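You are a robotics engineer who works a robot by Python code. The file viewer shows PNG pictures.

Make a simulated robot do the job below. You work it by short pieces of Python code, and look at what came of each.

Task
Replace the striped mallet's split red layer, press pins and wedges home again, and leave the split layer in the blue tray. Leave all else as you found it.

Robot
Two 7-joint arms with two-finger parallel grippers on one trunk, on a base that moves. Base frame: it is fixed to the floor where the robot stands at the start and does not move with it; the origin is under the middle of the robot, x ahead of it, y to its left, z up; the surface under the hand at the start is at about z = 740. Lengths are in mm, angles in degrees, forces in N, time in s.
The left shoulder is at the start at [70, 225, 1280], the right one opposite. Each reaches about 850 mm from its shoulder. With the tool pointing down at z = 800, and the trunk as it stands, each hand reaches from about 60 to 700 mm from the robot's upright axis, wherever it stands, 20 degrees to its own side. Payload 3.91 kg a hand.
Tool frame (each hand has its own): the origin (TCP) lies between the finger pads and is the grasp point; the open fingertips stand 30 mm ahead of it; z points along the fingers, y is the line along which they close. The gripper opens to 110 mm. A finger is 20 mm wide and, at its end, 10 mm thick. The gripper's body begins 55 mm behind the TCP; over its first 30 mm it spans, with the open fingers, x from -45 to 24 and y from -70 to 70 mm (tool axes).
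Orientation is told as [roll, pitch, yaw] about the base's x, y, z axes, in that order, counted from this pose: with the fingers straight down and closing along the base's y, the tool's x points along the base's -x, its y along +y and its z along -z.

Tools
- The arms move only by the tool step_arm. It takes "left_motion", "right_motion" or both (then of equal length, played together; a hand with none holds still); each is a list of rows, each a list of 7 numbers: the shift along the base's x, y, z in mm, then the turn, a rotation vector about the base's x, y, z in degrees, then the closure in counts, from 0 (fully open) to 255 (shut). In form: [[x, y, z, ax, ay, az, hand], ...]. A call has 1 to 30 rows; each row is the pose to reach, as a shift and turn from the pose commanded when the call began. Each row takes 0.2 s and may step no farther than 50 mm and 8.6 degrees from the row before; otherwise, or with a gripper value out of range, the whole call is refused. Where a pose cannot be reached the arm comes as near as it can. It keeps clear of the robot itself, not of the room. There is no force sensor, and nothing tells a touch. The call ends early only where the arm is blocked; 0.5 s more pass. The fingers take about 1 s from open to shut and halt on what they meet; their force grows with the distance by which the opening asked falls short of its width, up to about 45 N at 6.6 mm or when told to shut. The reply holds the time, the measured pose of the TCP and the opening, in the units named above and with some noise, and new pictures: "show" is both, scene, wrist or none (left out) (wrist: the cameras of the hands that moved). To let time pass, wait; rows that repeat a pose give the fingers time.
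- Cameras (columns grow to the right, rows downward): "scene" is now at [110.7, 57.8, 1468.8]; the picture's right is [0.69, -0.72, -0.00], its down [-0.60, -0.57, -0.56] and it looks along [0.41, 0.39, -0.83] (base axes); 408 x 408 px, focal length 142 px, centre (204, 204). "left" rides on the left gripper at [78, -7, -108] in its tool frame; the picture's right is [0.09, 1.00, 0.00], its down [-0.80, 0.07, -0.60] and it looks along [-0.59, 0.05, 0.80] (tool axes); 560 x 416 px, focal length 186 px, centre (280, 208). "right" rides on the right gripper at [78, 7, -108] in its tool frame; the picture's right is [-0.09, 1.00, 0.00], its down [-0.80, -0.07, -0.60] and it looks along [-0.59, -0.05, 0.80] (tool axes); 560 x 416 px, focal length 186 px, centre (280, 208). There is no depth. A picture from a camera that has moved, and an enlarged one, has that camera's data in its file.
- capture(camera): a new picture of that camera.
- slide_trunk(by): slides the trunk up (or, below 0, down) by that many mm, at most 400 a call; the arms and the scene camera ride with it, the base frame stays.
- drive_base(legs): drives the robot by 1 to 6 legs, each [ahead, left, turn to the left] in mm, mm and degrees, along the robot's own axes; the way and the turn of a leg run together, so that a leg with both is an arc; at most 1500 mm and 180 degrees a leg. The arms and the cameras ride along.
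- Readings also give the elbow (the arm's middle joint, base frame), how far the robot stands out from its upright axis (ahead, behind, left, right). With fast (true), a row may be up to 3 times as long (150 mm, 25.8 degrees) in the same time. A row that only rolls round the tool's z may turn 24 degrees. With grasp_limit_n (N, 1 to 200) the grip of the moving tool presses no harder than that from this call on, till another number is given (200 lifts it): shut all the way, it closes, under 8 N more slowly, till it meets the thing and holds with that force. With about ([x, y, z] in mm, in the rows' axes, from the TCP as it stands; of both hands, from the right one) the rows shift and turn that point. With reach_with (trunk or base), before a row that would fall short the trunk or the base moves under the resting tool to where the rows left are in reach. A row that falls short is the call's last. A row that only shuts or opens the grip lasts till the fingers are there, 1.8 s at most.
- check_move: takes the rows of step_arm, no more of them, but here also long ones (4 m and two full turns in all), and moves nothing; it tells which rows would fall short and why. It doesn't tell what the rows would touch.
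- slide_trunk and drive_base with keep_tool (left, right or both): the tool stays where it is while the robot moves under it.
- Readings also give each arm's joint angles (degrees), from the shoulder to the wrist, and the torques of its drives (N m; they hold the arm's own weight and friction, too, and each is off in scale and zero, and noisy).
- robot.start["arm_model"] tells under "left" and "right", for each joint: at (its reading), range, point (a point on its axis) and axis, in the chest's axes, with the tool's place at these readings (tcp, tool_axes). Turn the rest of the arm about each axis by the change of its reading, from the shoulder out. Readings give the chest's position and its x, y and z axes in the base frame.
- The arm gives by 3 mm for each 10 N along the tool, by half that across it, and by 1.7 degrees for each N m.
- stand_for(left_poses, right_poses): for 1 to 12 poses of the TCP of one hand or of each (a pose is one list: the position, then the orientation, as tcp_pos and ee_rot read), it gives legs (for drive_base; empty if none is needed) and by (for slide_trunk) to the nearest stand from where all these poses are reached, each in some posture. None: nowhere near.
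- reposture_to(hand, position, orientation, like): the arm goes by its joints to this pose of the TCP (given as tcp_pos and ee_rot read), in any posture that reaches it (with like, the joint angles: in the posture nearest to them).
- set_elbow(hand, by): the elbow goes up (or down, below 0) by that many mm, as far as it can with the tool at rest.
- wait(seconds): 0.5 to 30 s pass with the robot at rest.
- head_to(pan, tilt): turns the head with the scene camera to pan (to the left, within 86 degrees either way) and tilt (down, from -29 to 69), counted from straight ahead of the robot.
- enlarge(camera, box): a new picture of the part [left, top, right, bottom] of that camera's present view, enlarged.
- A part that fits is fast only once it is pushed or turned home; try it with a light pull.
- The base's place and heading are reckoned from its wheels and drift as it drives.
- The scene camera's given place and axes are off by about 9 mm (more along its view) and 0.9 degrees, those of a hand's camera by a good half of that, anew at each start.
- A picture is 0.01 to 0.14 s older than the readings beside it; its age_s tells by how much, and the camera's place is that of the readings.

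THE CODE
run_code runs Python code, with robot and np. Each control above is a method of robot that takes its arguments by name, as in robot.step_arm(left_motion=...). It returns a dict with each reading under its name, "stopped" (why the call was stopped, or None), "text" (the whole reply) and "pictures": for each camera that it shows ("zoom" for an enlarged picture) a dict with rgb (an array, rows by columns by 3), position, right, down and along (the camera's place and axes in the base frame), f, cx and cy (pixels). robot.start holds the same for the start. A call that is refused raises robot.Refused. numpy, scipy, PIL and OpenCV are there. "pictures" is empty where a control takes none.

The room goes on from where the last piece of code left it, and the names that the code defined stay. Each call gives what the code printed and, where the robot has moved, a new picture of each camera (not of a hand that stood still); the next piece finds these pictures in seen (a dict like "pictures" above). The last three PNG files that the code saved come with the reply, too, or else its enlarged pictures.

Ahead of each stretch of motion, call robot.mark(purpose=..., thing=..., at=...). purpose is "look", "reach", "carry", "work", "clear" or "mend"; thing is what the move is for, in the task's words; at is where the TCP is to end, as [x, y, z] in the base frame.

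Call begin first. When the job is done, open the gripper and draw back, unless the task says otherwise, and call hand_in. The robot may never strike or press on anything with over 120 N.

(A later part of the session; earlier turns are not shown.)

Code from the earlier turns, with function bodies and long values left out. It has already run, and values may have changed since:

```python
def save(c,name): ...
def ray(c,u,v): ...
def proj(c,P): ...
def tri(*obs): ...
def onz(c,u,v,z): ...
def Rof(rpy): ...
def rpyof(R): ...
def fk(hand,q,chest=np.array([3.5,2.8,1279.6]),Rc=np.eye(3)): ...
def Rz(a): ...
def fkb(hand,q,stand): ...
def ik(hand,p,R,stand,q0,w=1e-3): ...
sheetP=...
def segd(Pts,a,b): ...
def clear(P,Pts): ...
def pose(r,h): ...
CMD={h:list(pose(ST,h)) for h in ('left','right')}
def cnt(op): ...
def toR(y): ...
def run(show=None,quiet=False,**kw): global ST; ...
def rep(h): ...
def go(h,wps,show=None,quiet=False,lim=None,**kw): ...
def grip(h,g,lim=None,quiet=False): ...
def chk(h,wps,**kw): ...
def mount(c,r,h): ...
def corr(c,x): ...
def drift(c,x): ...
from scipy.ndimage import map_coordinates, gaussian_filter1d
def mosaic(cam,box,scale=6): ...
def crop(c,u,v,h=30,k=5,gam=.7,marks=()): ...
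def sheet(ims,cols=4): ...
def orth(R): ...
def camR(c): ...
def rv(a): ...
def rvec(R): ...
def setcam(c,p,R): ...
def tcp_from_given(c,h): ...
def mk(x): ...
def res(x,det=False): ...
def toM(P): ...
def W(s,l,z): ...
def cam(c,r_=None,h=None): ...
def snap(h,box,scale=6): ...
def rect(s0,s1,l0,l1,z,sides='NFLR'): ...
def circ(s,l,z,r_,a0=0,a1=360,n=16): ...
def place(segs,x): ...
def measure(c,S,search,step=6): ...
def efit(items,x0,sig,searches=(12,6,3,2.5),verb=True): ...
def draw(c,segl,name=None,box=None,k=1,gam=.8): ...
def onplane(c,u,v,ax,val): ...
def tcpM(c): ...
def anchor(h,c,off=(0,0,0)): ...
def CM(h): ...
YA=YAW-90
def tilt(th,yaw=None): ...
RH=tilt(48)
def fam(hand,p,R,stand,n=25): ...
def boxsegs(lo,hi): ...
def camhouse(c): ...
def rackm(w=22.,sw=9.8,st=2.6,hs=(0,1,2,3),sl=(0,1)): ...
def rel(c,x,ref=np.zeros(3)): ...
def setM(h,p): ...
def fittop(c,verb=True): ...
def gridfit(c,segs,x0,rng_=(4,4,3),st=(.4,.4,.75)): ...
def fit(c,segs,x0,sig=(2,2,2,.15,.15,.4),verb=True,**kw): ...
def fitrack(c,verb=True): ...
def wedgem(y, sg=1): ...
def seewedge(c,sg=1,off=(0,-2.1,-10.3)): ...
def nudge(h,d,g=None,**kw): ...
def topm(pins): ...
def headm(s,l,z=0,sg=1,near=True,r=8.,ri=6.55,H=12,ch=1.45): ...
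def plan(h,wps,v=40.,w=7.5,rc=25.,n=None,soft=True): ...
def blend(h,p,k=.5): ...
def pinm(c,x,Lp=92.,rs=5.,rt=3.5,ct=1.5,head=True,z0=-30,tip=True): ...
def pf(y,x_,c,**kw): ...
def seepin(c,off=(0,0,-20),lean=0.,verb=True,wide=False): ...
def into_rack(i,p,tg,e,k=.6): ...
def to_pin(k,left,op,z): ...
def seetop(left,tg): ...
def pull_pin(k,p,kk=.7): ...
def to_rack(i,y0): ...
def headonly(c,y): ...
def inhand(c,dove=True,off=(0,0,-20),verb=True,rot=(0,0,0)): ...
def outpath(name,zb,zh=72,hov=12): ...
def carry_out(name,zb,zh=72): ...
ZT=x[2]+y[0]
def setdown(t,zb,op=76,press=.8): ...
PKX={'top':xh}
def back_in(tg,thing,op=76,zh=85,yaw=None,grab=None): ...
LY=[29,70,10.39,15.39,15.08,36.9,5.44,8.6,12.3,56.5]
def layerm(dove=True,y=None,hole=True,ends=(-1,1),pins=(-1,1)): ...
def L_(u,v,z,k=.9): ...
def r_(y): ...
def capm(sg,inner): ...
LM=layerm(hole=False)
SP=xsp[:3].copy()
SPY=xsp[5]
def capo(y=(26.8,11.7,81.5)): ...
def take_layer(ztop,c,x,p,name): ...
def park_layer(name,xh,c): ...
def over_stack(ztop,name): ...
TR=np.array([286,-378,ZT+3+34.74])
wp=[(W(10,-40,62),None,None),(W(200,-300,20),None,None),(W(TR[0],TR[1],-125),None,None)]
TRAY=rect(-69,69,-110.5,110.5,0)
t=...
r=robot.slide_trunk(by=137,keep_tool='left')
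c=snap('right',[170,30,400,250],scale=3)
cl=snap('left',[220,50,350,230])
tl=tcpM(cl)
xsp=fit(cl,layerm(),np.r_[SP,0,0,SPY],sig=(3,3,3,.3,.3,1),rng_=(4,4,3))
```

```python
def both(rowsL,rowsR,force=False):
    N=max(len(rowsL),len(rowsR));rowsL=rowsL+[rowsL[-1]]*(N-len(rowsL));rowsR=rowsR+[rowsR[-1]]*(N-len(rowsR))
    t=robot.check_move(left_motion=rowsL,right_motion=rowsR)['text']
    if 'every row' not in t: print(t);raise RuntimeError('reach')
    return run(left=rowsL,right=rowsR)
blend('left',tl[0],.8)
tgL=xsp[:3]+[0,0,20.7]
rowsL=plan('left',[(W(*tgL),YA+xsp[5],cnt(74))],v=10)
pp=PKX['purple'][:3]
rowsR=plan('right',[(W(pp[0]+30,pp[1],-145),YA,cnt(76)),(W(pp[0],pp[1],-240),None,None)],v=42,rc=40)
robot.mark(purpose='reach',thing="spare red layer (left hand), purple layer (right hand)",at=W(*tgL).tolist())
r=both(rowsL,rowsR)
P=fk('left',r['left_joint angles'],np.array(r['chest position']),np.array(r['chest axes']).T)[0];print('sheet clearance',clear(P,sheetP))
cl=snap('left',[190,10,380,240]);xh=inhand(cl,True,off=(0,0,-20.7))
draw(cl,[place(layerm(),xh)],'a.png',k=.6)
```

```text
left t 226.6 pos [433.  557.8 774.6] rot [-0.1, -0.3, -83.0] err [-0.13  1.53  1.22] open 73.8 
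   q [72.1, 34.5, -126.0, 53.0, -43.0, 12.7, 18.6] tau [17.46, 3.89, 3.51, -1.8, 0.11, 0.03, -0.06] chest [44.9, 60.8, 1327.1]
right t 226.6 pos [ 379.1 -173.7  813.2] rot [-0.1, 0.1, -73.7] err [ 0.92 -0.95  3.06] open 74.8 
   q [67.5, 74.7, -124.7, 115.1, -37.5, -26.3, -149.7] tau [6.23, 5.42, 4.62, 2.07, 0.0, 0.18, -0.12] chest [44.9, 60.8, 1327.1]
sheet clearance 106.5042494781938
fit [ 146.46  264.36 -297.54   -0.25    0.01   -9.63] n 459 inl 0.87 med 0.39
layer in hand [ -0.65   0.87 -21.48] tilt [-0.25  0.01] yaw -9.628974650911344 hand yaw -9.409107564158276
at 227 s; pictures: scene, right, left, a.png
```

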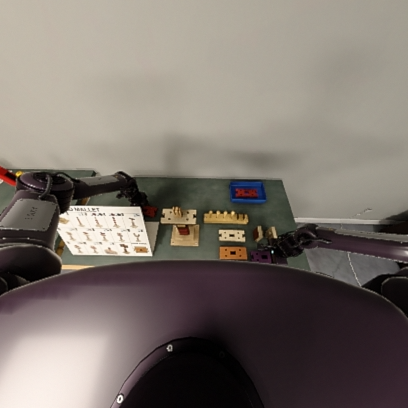

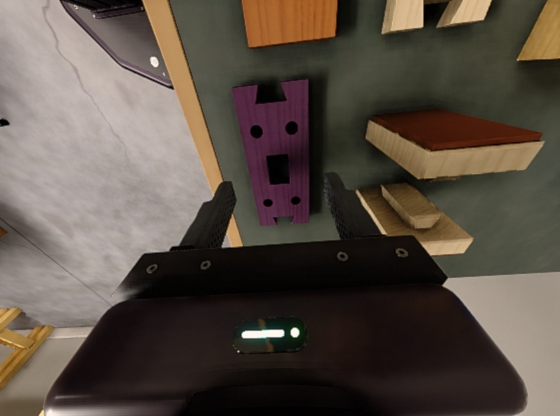

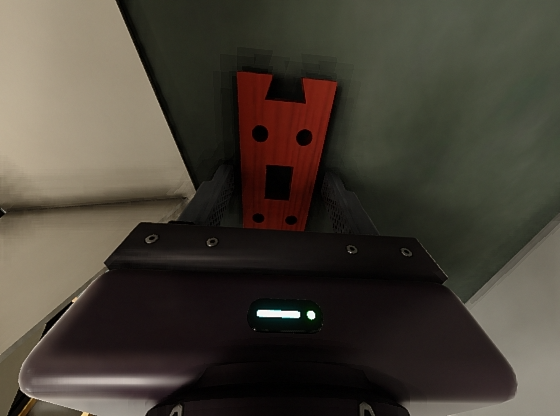

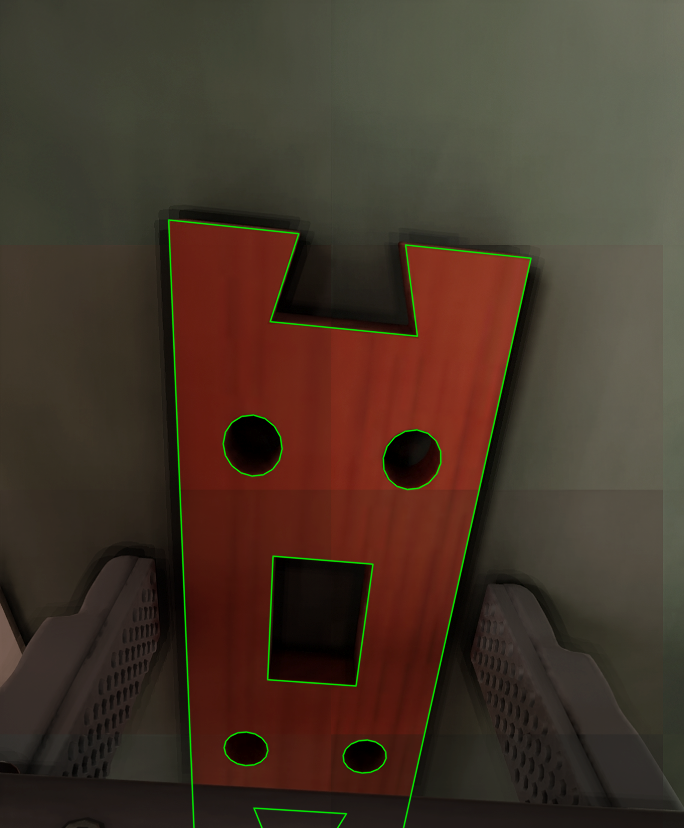

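```python
nudge('left',[-.5,.6,-1.3],g=cnt(64),n=1,quiet=True);grip('left',255)
q=CM('left')
wp=[(W(q[0],q[1],-200),None,None),(W(135,215,30),None,None),(W(20,25,62),YA,None),(W(0,0,62),None,None),(W(0,0,46),None,None)]
rows=plan('left',wp,v=[25,42,42,30,15],rc=[30,60,20,8])
t_=robot.check_move(left_motion=rows)['text'];print(t_,len(rows))
if 'every row' in t_:
    robot.mark(purpose='carry',thing="spare red layer onto the tenon",at=W(0,0,-22).tolist())
    run(left=rows)
    cl=snap('left',[190,10,380,240]);xh=inhand(cl,True,off=(0,0,-20));print(tcpM(cl))
    draw(cl,[place(layerm(),xh)],'a.png',k=.8);draw(snap('scene',[135,165,215,255]),[],'b.png',k=1.5)
```

```text
left t 228.4 pos [432.6 557.7 773.6] rot [0.2, -0.2, -83.1] err [0.12 1.   1.52] open 57.0 
   q [71.9, 34.6, -125.9, 53.1, -42.6, 12.5, 18.5] tau [17.12, 2.82, 3.61, -1.69, 0.12, 0.01, -0.05] chest [44.9, 60.8, 1327.1]
every row is in reach 20
left t 233.2 pos [ 366.   264.2 1096.1] rot [-0.3, 0.0, -73.4] err [-0.15  1.08 -0.04] open 57.0 
   q [118.7, 31.9, -113.5, 124.9, -69.9, 15.6, 89.9] tau [13.4, 0.63, 5.83, -1.24, 0.16, -0.09, -0.06] chest [44.9, 59.2, 1327.7]
fit [-1.46 -0.02 25.81 -0.15  0.2  -0.03] n 458 inl 0.84 med 0.38
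layer in hand [ -0.17  -0.64 -20.07] tilt [-0.15  0.2 ] yaw -0.029840760816524262 hand yaw 0.18598526362217171
(array([-1.29,  0.61, 45.88]), array([ -0.25,   0.02, -89.81]))
at 233 s; pictures: scene, left, a.png, b.png
```

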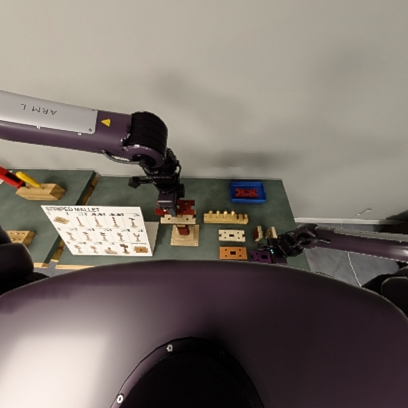

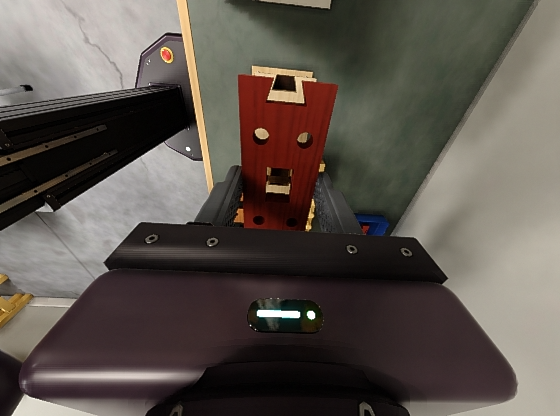

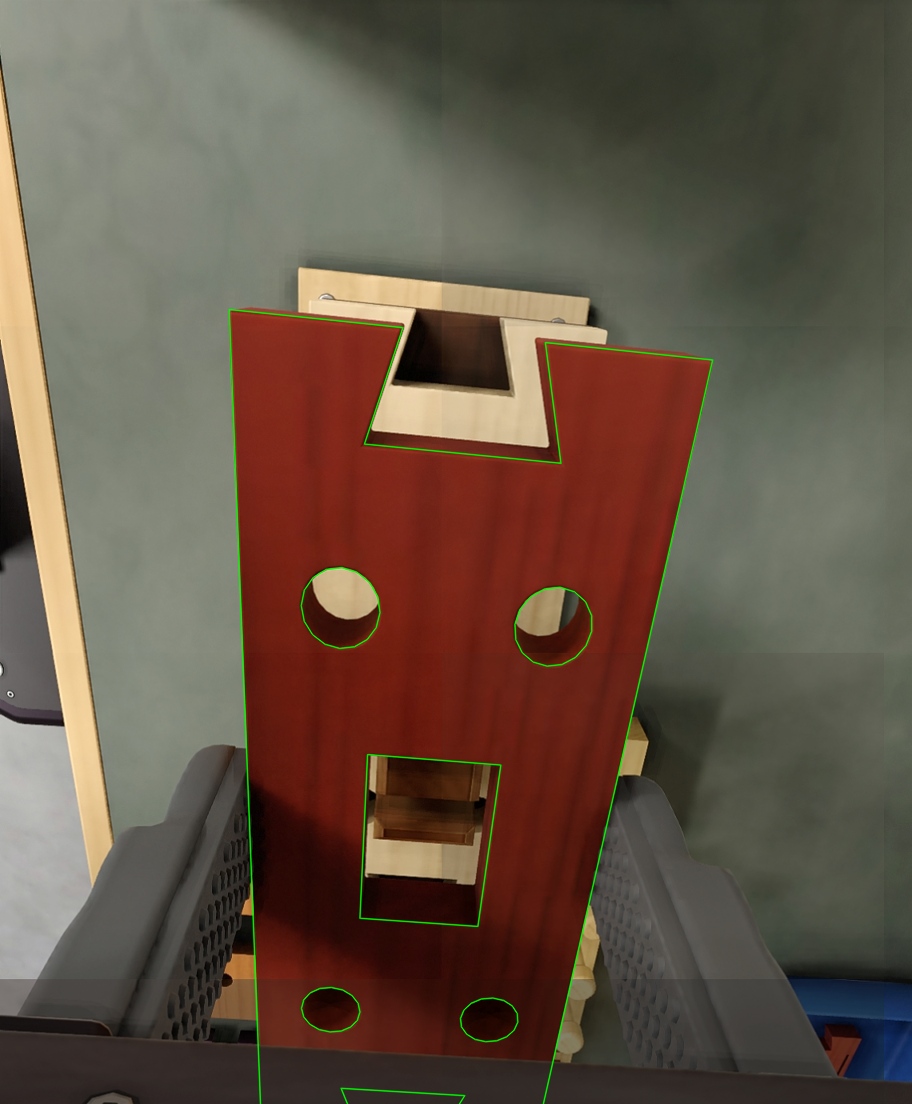

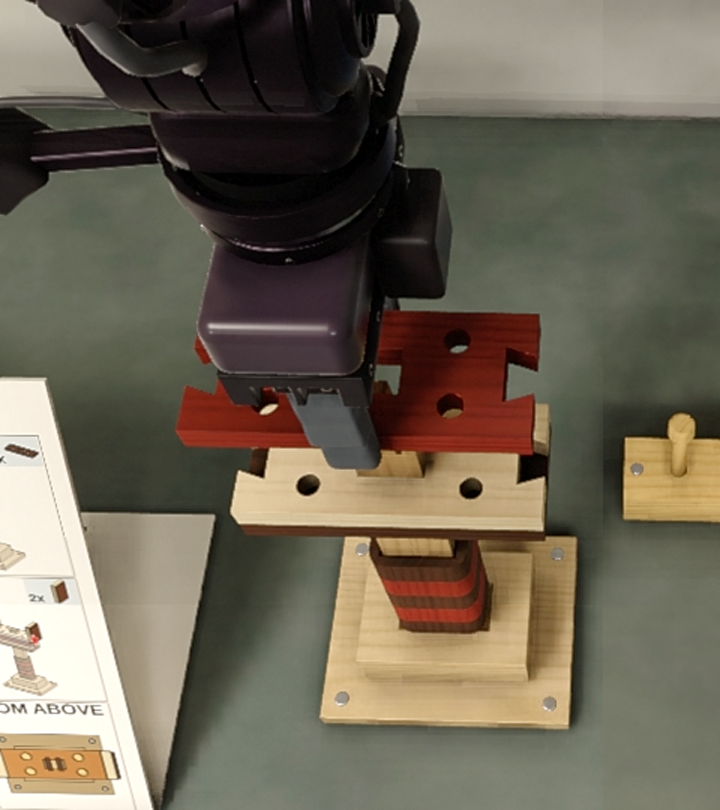

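```python
def endm(a=1):
    w,L,tw,tl,ps,pl,pr,d0,d1,dl=LY
    return [[(-w,a*L,0),(-d0,a*L,0)],[(w,a*L,0),(d0,a*L,0)],[(-d0,a*L,0),(-d1,a*dl,0)],[(d0,a*L,0),(d1,a*dl,0)],[(-d1,a*dl,0),(d1,a*dl,0)]]
def ten_far():
    return [[(-8,-13.65,0),(8,-13.65,0)],[(-8,-11.15,0),(8,-11.15,0)],[(-8,-4.7,-1.2),(8,-4.7,-1.2)]]+[[(a*9.9,-10.2,-1.7),(a*9.9,-14.5,-1.7)] for a in (-1,1)]+[[(a*9.9,3,-1.7),(a*9.9,-4.5,-1.7)] for a in (-1,1)]
def see_stack(c,xh,ztop,zoom=True):
    xe=fit(c,endm(),np.r_[0,0,ztop,0,0,0],sig=(2,2,.7,.03,.03,.5),rng_=(3,3,.75))
    xt=efit([(c,lambda x:place(ten_far(),x))],np.r_[xe[0],xe[1],xe[2]-ztop,0,0,0],[1,1,.05,.01,.01,.2],searches=(6,4,2.5))
    print('held - lower layer',(xh-xe)[[0,1,5]],' held - tenon',xh[:2]-xt[:2],'underside over tenon',xh[2]-14-xt[2])
    u=proj(c,place([[(0,64,0)]],xe))[0,0].astype(int);v=proj(c,place([[(0,-8,0)]],xt))[0,0].astype(int)
    a=draw(c,[place(endm(),xe)],box=[u[0]-220,u[1]-110,u[0]+220,u[1]+110],k=1.5);b=draw(c,[place(ten_far(),xt)],box=[v[0]-110,v[1]-55,v[0]+110,v[1]+55],k=3,gam=.55)
    save(np.hstack([a,b]),'a.png');return xe,xt
xe,xt=see_stack(cl,xh,-56)
```

```text
fit [ -0.87   0.48 -53.69   0.01   0.     0.08] n 81 inl 0.93 med 0.20
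fit [-1.13  0.9   2.3  -0.    0.    0.03] n 59 inl 1.00 med 0.20
held - lower layer [-0.59 -0.51 -0.11]  held - tenon [-0.33 -0.92] underside over tenon 9.508286773776932
at 233 s; pictures: a.png
```

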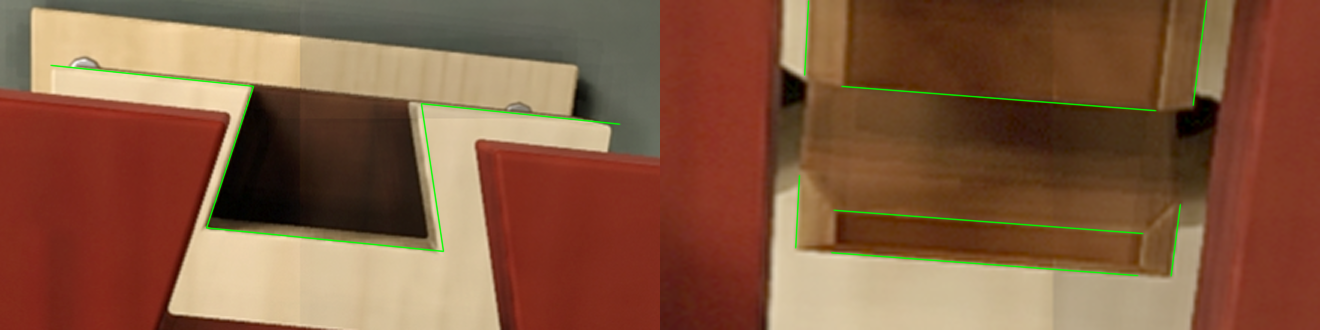

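```python
def see_stack(c,xh,ztop):
    E=endm()+[[(a*29,70,0),(a*29,66,0)] for a in (-1,1)]
    xe=fit(c,E,np.r_[0,0,ztop,0,0,0],sig=(2,2,.1,.03,.03,.5),rng_=(3,3,0))
    xt=efit([(c,lambda x:place(ten_far(),x))],np.r_[xe[0],xe[1],xe[2]-ztop,0,0,0],[1,1,.05,.01,.01,.2],searches=(8,5,2.5))
    print('held - lower layer',(xh-xe)[[0,1,5]],' held - tenon',xh[:2]-xt[:2],'underside over tenon',xh[2]-14-xt[2])
    u=proj(c,place([[(0,64,0)]],xe))[0,0].astype(int);v=proj(c,place([[(0,-8,0)]],xt))[0,0].astype(int)
    a=draw(c,[place(E,xe)],box=[u[0]-220,u[1]-110,u[0]+220,u[1]+110],k=1.5);b=draw(c,[place(ten_far(),xt)],box=[v[0]-110,v[1]-55,v[0]+110,v[1]+55],k=3,gam=.55)
    save(np.hstack([a,b]),'a.png');return xe,xt
xe,xt=see_stack(cl,xh,-56)
e=(xh[:2]-xt[:2]+xh[:2]-xe[:2])/2;print(e)
if np.abs(e).max()<1.2:
    q=CM('left');dz=xh[2]-14-xt[2]
    go('left',[(W(q[0]-.7*e[0],q[1]-.7*e[1],q[2]-dz+3),None,None),(W(q[0]-.7*e[0],q[1]-.7*e[1],q[2]-dz-12),None,None)],v=[6,4],rc=1,soft=False)
    cl=snap('left',[190,10,380,240]);xh=inhand(cl,True,off=(0,-.6,-20));print(tcpM(cl))
    draw(cl,[place(layerm(),xh)],'b.png',k=.6)
```

```text
fit [ -1.24   0.44 -55.99  -0.     0.     0.1 ] n 97 inl 0.56 med 0.46
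fit [-1.12 -0.38  0.03 -0.   -0.    0.03] n 59 inl 0.80 med 0.46
held - lower layer [-0.22 -0.46 -0.13]  held - tenon [-0.34  0.35] underside over tenon 11.787443078124019
[-0.28 -0.05]
left t 235.0 pos [ 364.   265.3 1073.7] rot [-0.3, 0.0, -73.4] err [-2.33  2.09  1.35] open 57.0 
   q [115.7, 31.4, -115.3, 124.3, -68.4, 11.8, 89.5] tau [13.62, 0.62, 5.81, -0.76, 0.1, -0.05, -0.08] chest [45.0, 59.2, 1327.7]
fit [-1.73  1.82  2.95 -0.14  0.15 -0.06] n 476 inl 0.84 med 0.30
layer in hand [ -0.16  -0.64 -20.09] tilt [-0.14  0.15] yaw -0.06490626999935563 hand yaw 0.1476482404935524
(array([-1.57,  2.45, 23.04]), array([ -0.22,   0.01, -89.85]))
at 235 s; pictures: scene, left, a.png, b.png
```

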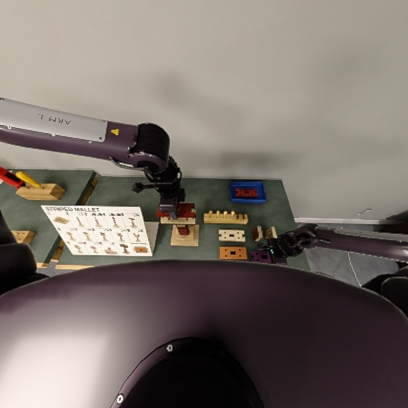

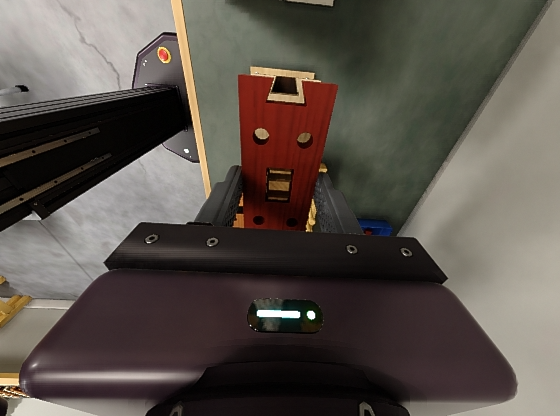

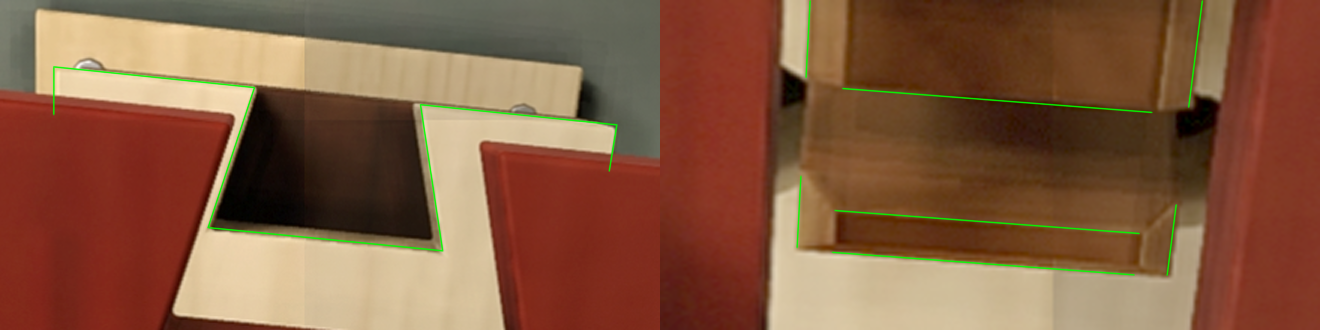

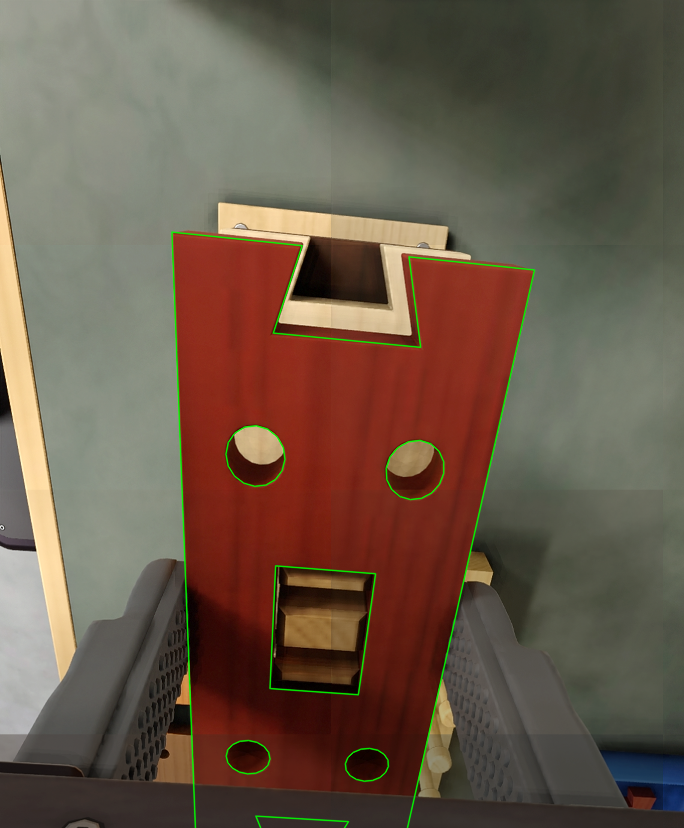

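```python
E=endm()+[[(a*29,70,0),(a*29,67,0)] for a in (-1,1)]
xe=fit(cl,E,np.r_[0,0,-56,0,0,0],sig=(2,2,.1,.03,.03,.5),rng_=(3,3,0));print((xh-xe))
q=CM('left')
go('left',[(W(q[0]+.2,q[1]-.7,q[2]-(xh[2]+42)-.3),None,None)],v=8)
cl=snap('left',[190,10,380,240]);print(tcpM(cl))
t=tcpM(cl)[0];xh=fit(cl,LM,np.r_[t+[0,-.6,-20],0,0,0],sig=(1,1,1,.3,.3,.3),rng_=(1.2,2,2));print(xh[:3]-t)
draw(cl,[place(LM,xh)],'a.png',k=.6);draw(snap('scene',[135,185,215,255]),[],'b.png',k=2)
```

```text
fit [ -1.63   1.72 -55.97   0.    -0.    -0.04] n 100 inl 0.61 med 0.26
[-0.1   0.1  58.92 -0.14  0.15 -0.03]
left t 237.1 pos [ 365.4  262.1 1027.8] rot [-0.2, 0.0, -73.4] err [-1.32 -0.49  0.7 ] open 57.0 
   q [110.8, 29.1, -119.3, 122.1, -64.7, 5.6, 88.9] tau [13.79, -0.13, 6.2, -0.32, 0.17, -0.04, 0.0] chest [45.8, 59.6, 1326.7]
(array([ -1.32,  -0.18, -21.43]), array([ -0.19,  -0.02, -89.85]))
fit [ -1.49  -0.82 -41.4   -0.16  -0.17  -0.02] n 354 inl 0.79 med 0.43
[ -0.17  -0.64 -19.98]
at 237 s; pictures: scene, left, a.png, b.png
```

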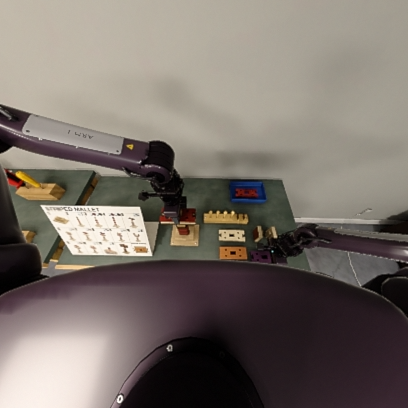

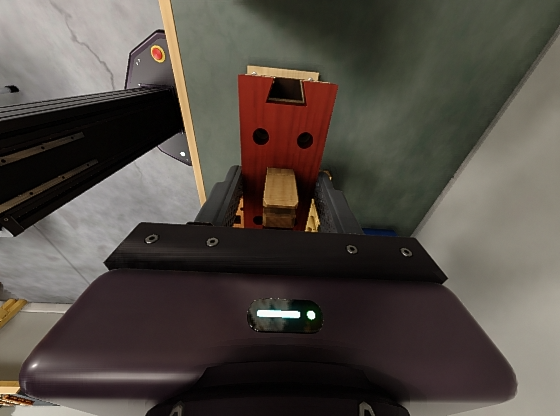

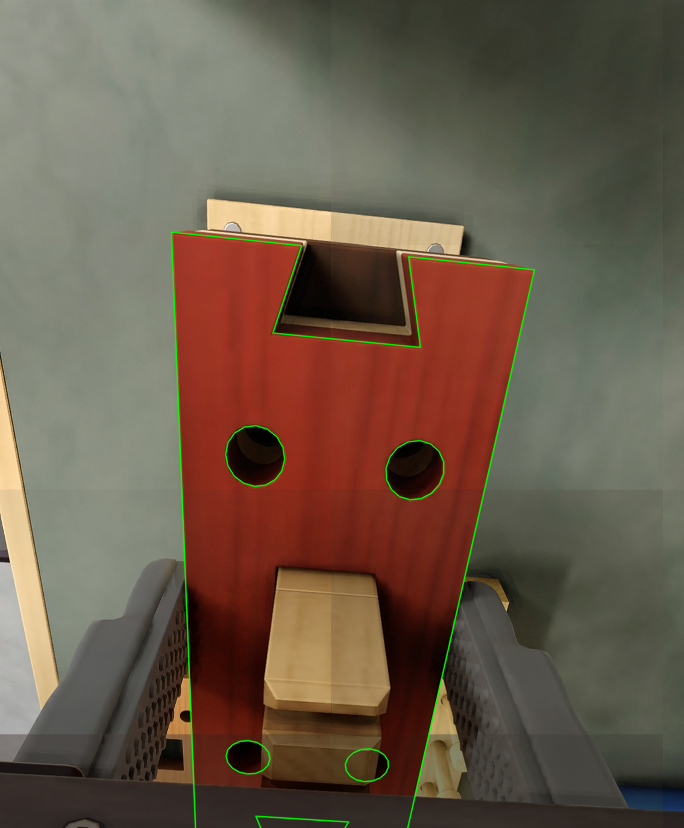

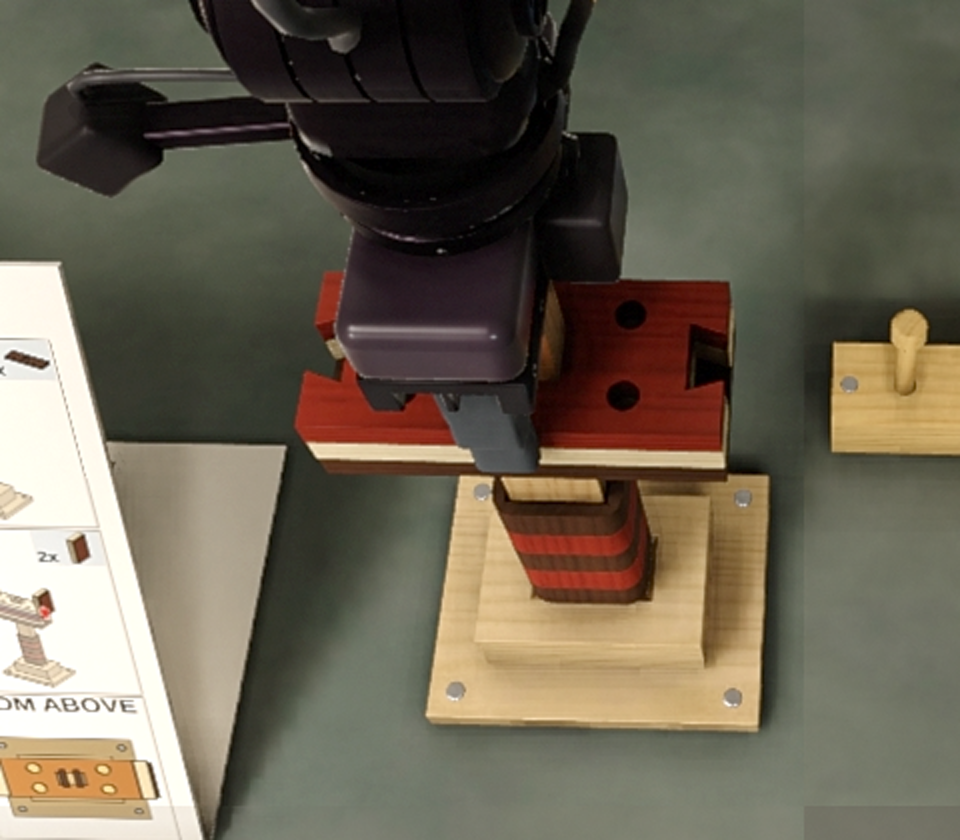

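```python
c=snap('right',[210,60,350,240]);t,r_=tcpM(c)
xp=fit(c,layerm(),PKX['purple'],sig=(2,2,2,.3,.3,.5));print(xp[:3]-t)
blend('right',t,.8);tg=xp[:3]+[0,0,20.3]
robot.mark(purpose='clear',thing="new red layer on the tenon",at=W(-20,300,130).tolist())
grip('left',cnt(80),quiet=True)
q=CM('left')
rowsL=plan('left',[(W(q[0],q[1],55),None,None),(W(-20,300,130),RH,None)],v=[28,40],w=6,rc=25,soft=False)
rowsR=plan('right',[(W(*tg),rpyof(CMD['right'][1])[2]+xp[5]-.28-(r_[2]+90),cnt(70))],v=7)
robot.mark(purpose='reach',thing="purple layer (left hand draws back)",at=W(*tg).tolist())
both(rowsL,rowsR)
c=snap('right',[170,10,390,250]);xh=inhand(c,True)
draw(c,[place(layerm(),xh)],'a.png',k=.4)
```

```text
fit [-112.55 -421.83 -298.49    0.03   -0.13    0.18] n 447 inl 0.85 med 0.30
[ -0.59   2.16 -59.51]
left t 243.0 pos [ 260.8  547.4 1179.5] rot [-0.2, -47.9, -73.2] err [-1.05  2.29 -0.64] open 79.9 
   q [21.7, 103.3, -23.6, 98.2, -82.9, 59.9, 5.1] tau [7.88, 19.69, 6.76, -0.71, 0.23, 0.51, 0.01] chest [43.9, 60.1, 1328.1]
right t 243.0 pos [ 379.3 -169.8  772.7] rot [-0.2, 0.1, -73.6] err [1.37 3.51 0.75] open 71.1 
   q [64.0, 67.4, -127.5, 107.4, -30.8, -24.7, -149.5] tau [7.71, 6.47, 4.21, 2.13, 0.09, 0.12, -0.17] chest [43.9, 60.1, 1328.1]
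fit [-111.67 -421.71 -298.1    -0.3    -0.09    0.22] n 469 inl 0.80 med 0.42
layer in hand [ -1.11  -1.75 -20.3 ] tilt [-0.3  -0.09] yaw 0.21679184328734866 hand yaw -0.05865983131567987
at 243 s; pictures: scene, right, left, a.png
```

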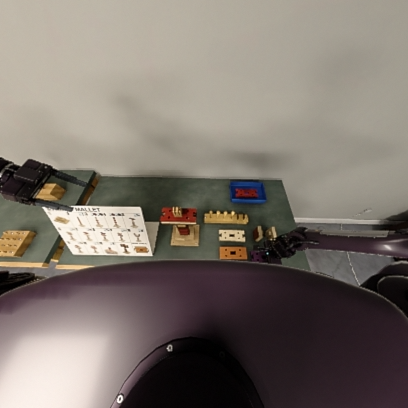

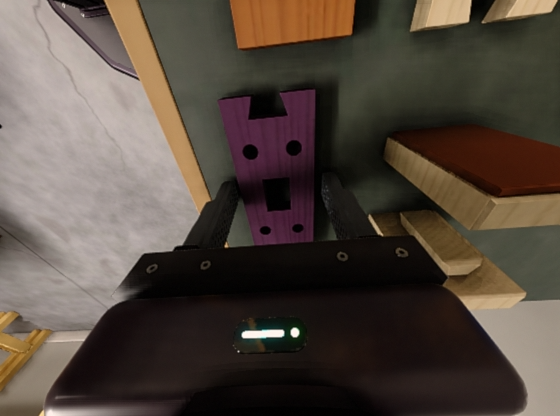

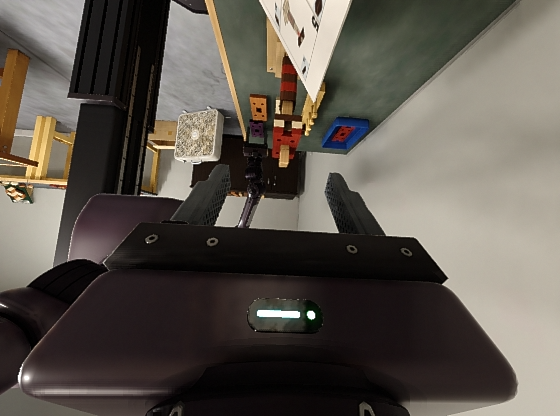

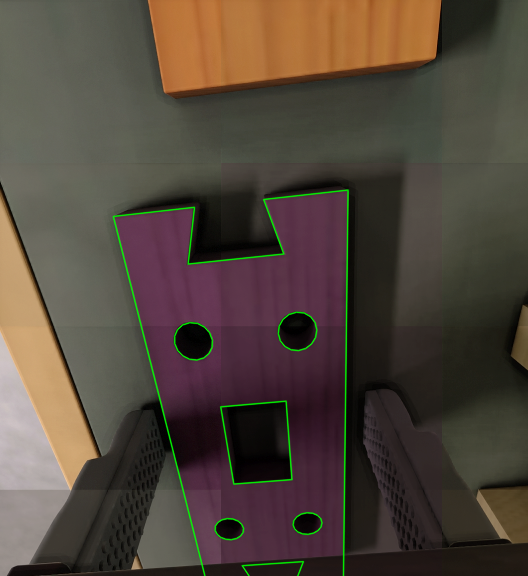

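```python
def pick_and_hover(c,xh,name,ztop,dove=True):
    t=tcpM(c)[0];d=xh[:3]-t-[0,0,-20.2];blend('right',t,.6)
    if np.abs(d).max()>.8: nudge('right',.75*d,g=cnt(63),n=1,quiet=True)
    grip('right',255,quiet=True)
    c=snap('right',[170,10,390,250]);xh=inhand(c,dove);off=xh[:3]-tcpM(c)[0]
    q=CM('right');tg=np.array([-off[0],-off[1],14-off[2]+13])
    wp=[(W(q[0],q[1],ZT+165),None,None),(W(30,-225,75),None,None),(W(tg[0],tg[1],75),YA-.2,None),(W(*tg),None,None)]
    rows=plan('right',wp,v=[36,42,42,18],rc=[30,50,20])
    t_=robot.check_move(right_motion=rows)['text']
    if 'every row' not in t_: print(t_);raise RuntimeError
    robot.mark(purpose='carry',thing=name+" onto the tenon",at=W(0,0,ztop+20).tolist())
    run(right=rows)
    c=snap('right',[170,10,390,250]);xh=inhand(c,dove,off=off)
    draw(c,[place(layerm(dove),xh)],'b.png',k=.5)
    return c,xh,off
c,xh,off=pick_and_hover(c,xh,'purple layer',-28)
xe,xt=see_stack(c,xh,-42)
```

```text
fit [-112.41 -421.35 -298.35   -0.36    0.07   -0.02] n 465 inl 0.78 med 0.40
layer in hand [ -0.05  -0.17 -19.65] tilt [-0.36  0.07] yaw -0.01832768071185781 hand yaw -0.21589851014763894
right t 250.8 pos [ 364.7  262.7 1098.3] rot [0.0, 0.0, -73.6] err [-1.46 -0.59  1.52] open 57.0 
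   q [116.0, -4.4, -107.2, 98.3, -67.0, 22.7, -75.4] tau [14.91, 6.42, 7.69, -3.89, 0.02, 0.13, -0.16] chest [42.6, 64.6, 1326.3]
fit [-1.39  0.25 27.13 -0.18  0.32  0.06] n 488 inl 0.72 med 0.39
layer in hand [ -0.06  -0.1  -19.92] tilt [-0.18  0.32] yaw 0.0609282993108421 hand yaw -0.16405903542128897
fit [ -1.66  -0.94 -41.99   0.     0.    -0.04] n 77 inl 0.88 med 0.08
fit [-1.57 -0.47  0.02 -0.    0.    0.04] n 45 inl 0.80 med 0.25
held - lower layer [0.27 1.19 0.1 ]  held - tenon [0.18 0.72] underside over tenon 13.114041458987291
at 251 s; pictures: scene, right, b.png, a.png
```

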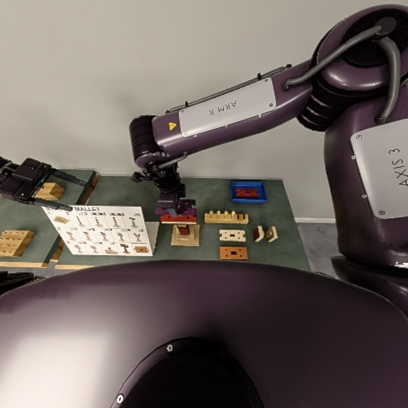

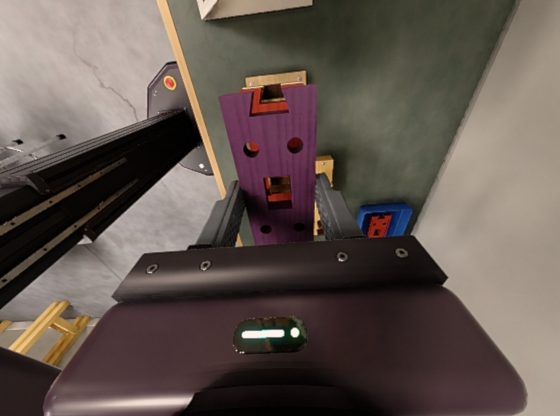

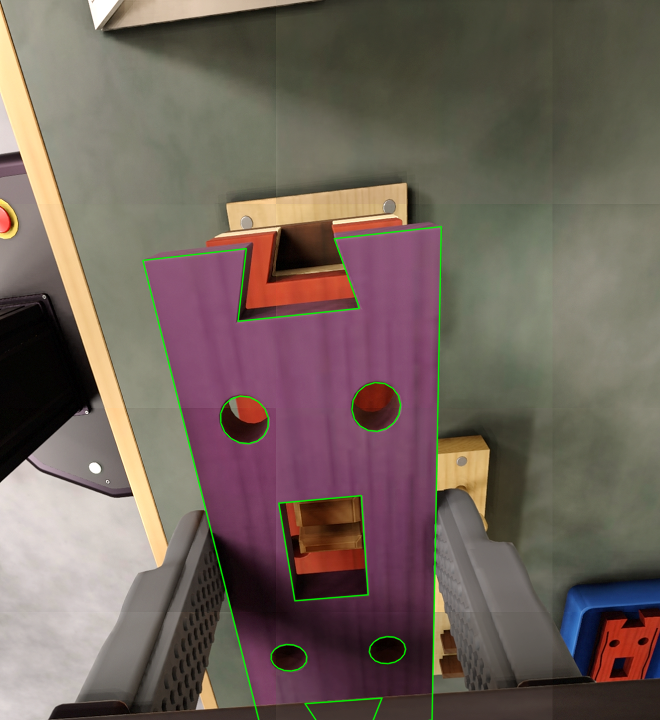

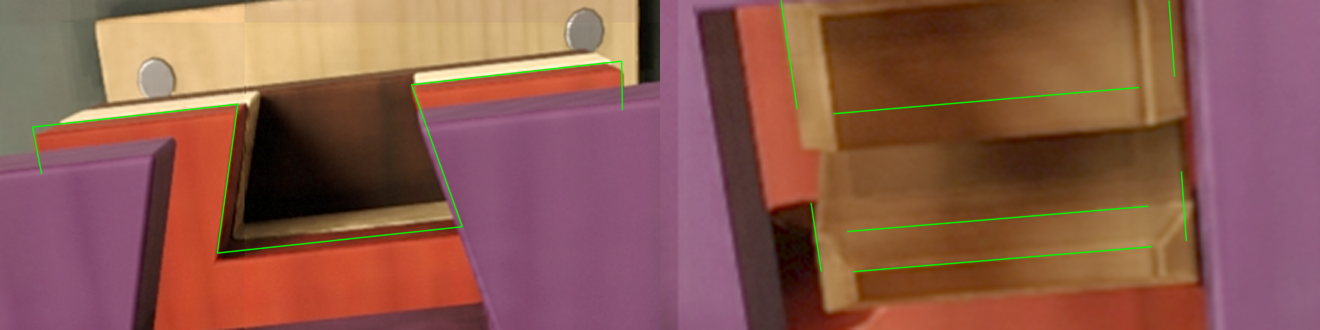

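```python
def scan(c,segf,vals,se=2.5):
    out=[]
    for v in vals:
        S=segf(v);m=measure(c,S,se)
        if len(m)==0: out.append(0);continue
        im=c['_f'];U=proj(c,S)[m[:,0].astype(int)];d=U[:,1]-U[:,0];d/=np.linalg.norm(d,axis=1)[:,None];e=m[:,1:]-U[:,0];n=np.stack([-d[:,1],d[:,0]],1)
        g=np.linalg.norm(np.stack([map_coordinates(im[...,k],(m[:,1:]+1.5*n).T[::-1],order=1)-map_coordinates(im[...,k],(m[:,1:]-1.5*n).T[::-1],order=1) for k in range(3)],1),axis=1)
        out.append((np.exp(-((e[:,1]*d[:,0]-e[:,0]*d[:,1])/1.5)**2)*np.sqrt(np.minimum(g,.15))).sum())
    return np.array(out)
def see_stack(c,xh,ztop,E=None):
    E=E or endm()+[[(a*29,70,0),(a*29,67,0)] for a in (-1,1)]
    G=[(a,b) for a in np.arange(-3,2.1,.4) for b in np.arange(-4.5,4.1,.3)]
    g=G[np.argmax(scan(c,lambda v:place(ten_far(),np.r_[v,0,0,0,0]),G))]
    xt=efit([(c,lambda x:place(ten_far(),x))],np.r_[g,0,0,0,0],[1,1,.3,.01,.01,.2],searches=(3,2))
    G=[(xt[0]+a,xt[1]+b) for a in np.arange(-1.2,1.3,.4) for b in np.arange(-1.5,1.6,.25)]
    g=G[np.argmax(scan(c,lambda v:place(E,np.r_[v,ztop+xt[2],0,0,0]),G))]
    xe=efit([(c,lambda x:place(E,x))],np.r_[g,ztop+xt[2],0,0,0],[1,1,.1,.01,.01,.3],searches=(3,2))
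    print('held - lower layer',(xh-xe)[[0,1,5]],' held - tenon',xh[:2]-xt[:2],'underside over tenon',xh[2]-14-xt[2])
    u=proj(c,place([[(0,64,0)]],xe))[0,0].astype(int);v=proj(c,place([[(0,-8,0)]],xt))[0,0].astype(int)
    a=draw(c,[place(E,xe)],box=[u[0]-220,u[1]-110,u[0]+220,u[1]+110],k=1.5);b=draw(c,[place(ten_far(),xt)],box=[v[0]-110,v[1]-55,v[0]+110,v[1]+55],k=3,gam=.55)
    save(np.hstack([a,b]),'a.png');return xe,xt
xe,xt=see_stack(c,xh,-42)
```

```text
fit [-1.26 -2.55  0.48 -0.   -0.   -0.06] n 58 inl 0.67 med 0.77
fit [ -2.17  -1.61 -41.54  -0.    -0.    -0.31] n 97 inl 0.82 med 0.26
held - lower layer [0.78 1.85 0.37]  held - tenon [-0.14  2.79] underside over tenon 12.644796500442979
at 251 s; pictures: a.png
```

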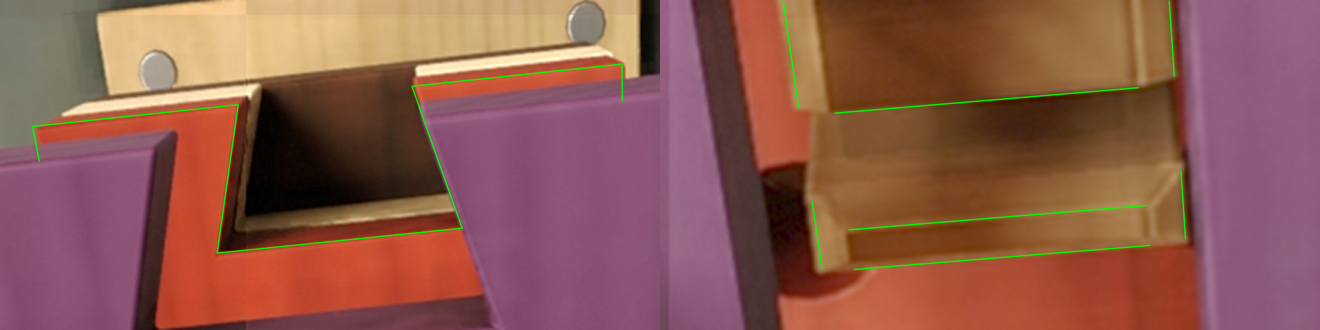

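```python
nudge('right',[0,-1.9,-9.5],n=3)
c=snap('right',[170,10,390,250]);xh=inhand(c,True,off=off)
xe,xt=see_stack(c,xh,-42)
```

```text
right t 251.7 pos [ 366.1  261.1 1086.4] rot [0.0, 0.0, -73.6] err [-0.6  -0.37 -0.88] open 57.0 
   q [114.9, -4.3, -108.1, 98.7, -66.2, 21.4, -75.3] tau [14.47, 6.2, 7.58, -3.9, 0.17, 0.07, -0.2] chest [42.7, 64.5, 1326.3]
fit [-0.78 -2.02 15.45 -0.16  0.23  0.14] n 491 inl 0.73 med 0.42
layer in hand [ -0.04  -0.08 -19.92] tilt [-0.16  0.23] yaw 0.13754095739112396 hand yaw -0.09366023281585001
fit [-1.8  -0.78 -0.05  0.   -0.    0.03] n 58 inl 0.83 med 0.50
fit [ -0.63  -0.14 -42.1   -0.    -0.     0.04] n 72 inl 0.82 med 0.06
held - lower layer [-0.15 -1.89  0.1 ]  held - tenon [ 1.03 -1.24] underside over tenon 1.4958054759726946
at 252 s; pictures: scene, right, a.png
```

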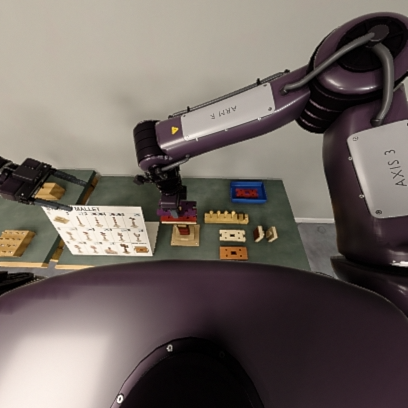

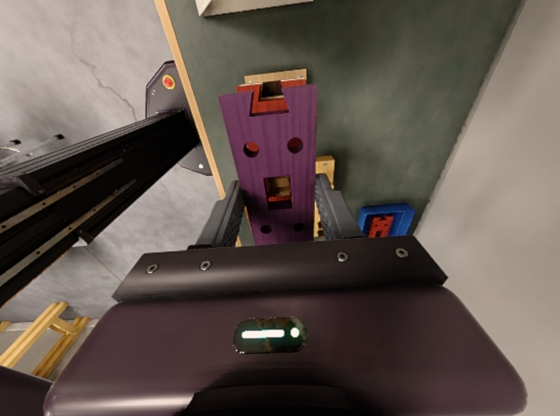

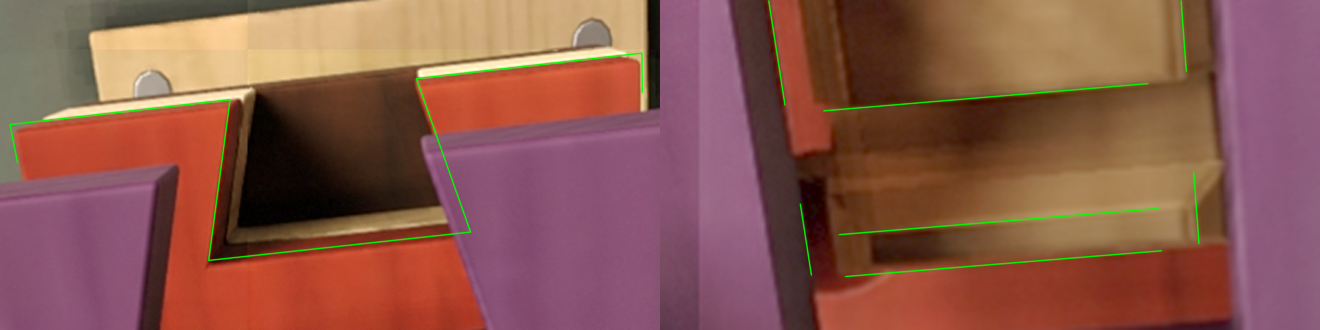

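```python
q=CM('right')
go('right',[(W(q[0]+.2,q[1]+.8,q[2]+.2),None,None),(W(q[0]+.2,q[1]+.8,q[2]-13),None,None)],v=[1,3.5],rc=.3,soft=False)
c=snap('right',[170,10,390,250]);xh=inhand(c,True,off=off)
draw(c,[place(layerm(),xh)],'a.png',k=.6)
```

```text
right t 253.6 pos [ 366.5  263.2 1072. ] rot [0.1, 0.0, -73.7] err [-0.16  0.91 -2.28] open 57.0 
   q [113.5, -5.1, -109.4, 98.0, -65.3, 20.1, -75.3] tau [14.57, 4.99, 7.42, -3.92, 0.08, 0.19, -0.22] chest [42.7, 64.5, 1326.3]
fit [ 0.23 -0.52  1.74 -0.13  0.22  0.02] n 488 inl 0.76 med 0.46
layer in hand [ -0.02  -0.07 -19.89] tilt [-0.13  0.22] yaw 0.01713537834665742 hand yaw -0.22585109050891106
at 254 s; pictures: scene, right, a.png
```

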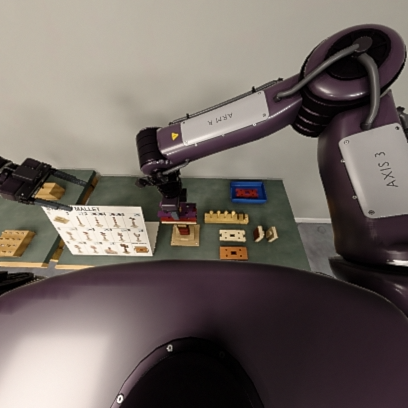

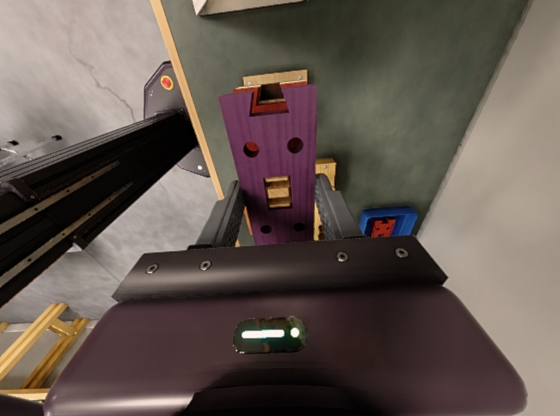

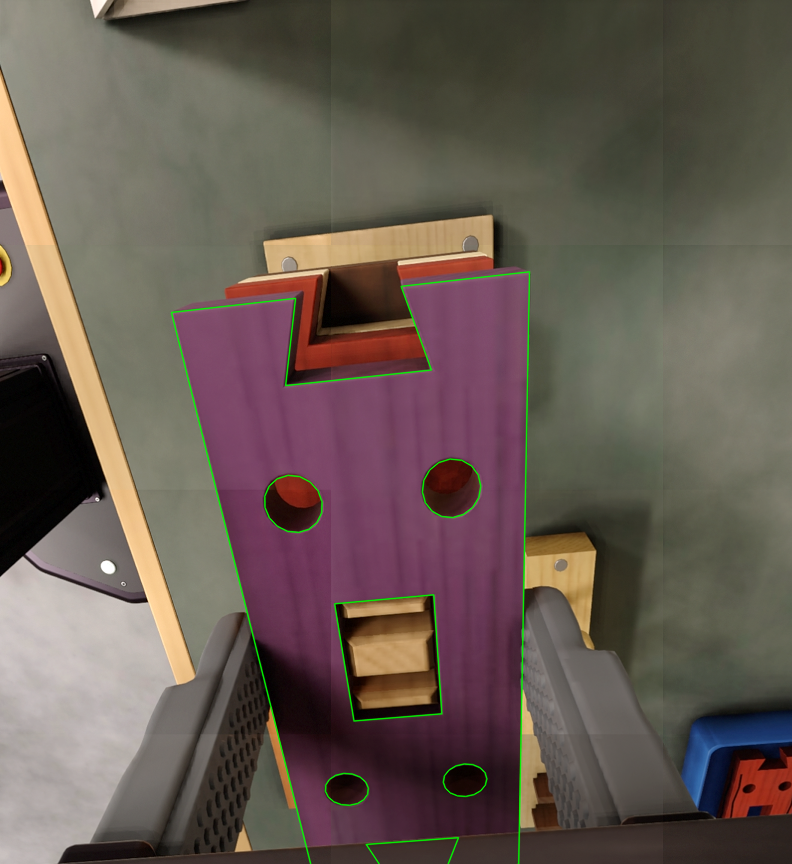

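```python
def seat(xh,ztop,off,M_=None):
    M_=M_ or LM
    q=CM('right')
    go('right',[(W(q[0],q[1],q[2]-(xh[2]-ztop)-.5),None,None)],v=8)
    grip('right',cnt(76),quiet=True)
    c=snap('right',[170,10,390,250]);t=tcpM(c)[0]
    x=fit(c,M_,np.r_[t+off,0,0,0],sig=(1,1,1,.3,.3,.3),rng_=(2,2,3));print('seated',x,x[:3]-t)
    draw(c,[place(M_,x)],'b.png',k=.5);blend('right',t,.7);return x
def out_to(tg,thing,op=76,zh=70,grab=None):
    q=CM('right')
    wp=[(W(q[0],q[1],zh),None,None),(W(30,-225,zh),YA-.1,cnt(op)),(W(tg[0],tg[1],max(tg[2]+30,ZT+150)),None,None),(W(*tg),None,None)]
    rows=plan('right',wp,v=[30,42,42,25],rc=[20,50,30])
    t_=robot.check_move(right_motion=rows)['text']
    if 'every row' not in t_: print(t_);raise RuntimeError
    robot.mark(purpose='reach',thing=thing,at=W(*(tg if grab is None else grab)).tolist())
    run(right=rows)
def to_layer(name,thing,dove=True):
    pp=PKX[name];out_to(pp[:3]+[0,0,27],thing,grab=pp[:3]+[0,0,20])
    c=snap('right',[170,10,390,250]);t=tcpM(c)[0]
    xh=fit(c,layerm(dove),pp,sig=(2,2,2,.3,.3,.5));print(xh[:3]-t)
    draw(c,[place(layerm(dove),xh)],'a.png',k=.4);return c,xh
x=seat(xh,-28,off)
if abs(x[2]+28)<1.8: c,xh=to_layer('cream','cream layer')
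```

```text
right t 255.0 pos [ 365.4  263.8 1045.2] rot [-0.1, -0.1, -73.6] err [-1.26  1.51  1.16] open 57.0 
   q [110.4, -6.3, -112.0, 97.0, -63.4, 17.1, -75.5] tau [14.43, 5.38, 7.3, -3.06, 0.18, 0.0, -0.15] chest [42.7, 64.6, 1326.3]
fit [ -1.    -0.53 -28.34  -0.29   0.32   0.1 ] n 378 inl 0.75 med 0.38
seated [ -1.    -0.53 -28.34  -0.29   0.32   0.1 ] [ -0.21  -0.07 -22.6 ]
right t 260.3 pos [440.4  11.8 778.1] rot [-0.2, -0.2, -73.6] err [ 0.67 -1.18 -2.04] open 75.9 
   q [72.9, 32.6, -126.1, 94.4, -45.4, -17.6, -119.4] tau [14.28, 2.73, 5.94, 1.38, 0.18, 0.04, -0.14] chest [43.9, 60.9, 1325.6]
fit [  -0.87 -261.26 -298.87   -0.2    -0.27   -0.11] n 494 inl 0.86 med 0.40
[ -0.71   0.52 -26.58]
at 260 s; pictures: scene, right, b.png, a.png
```

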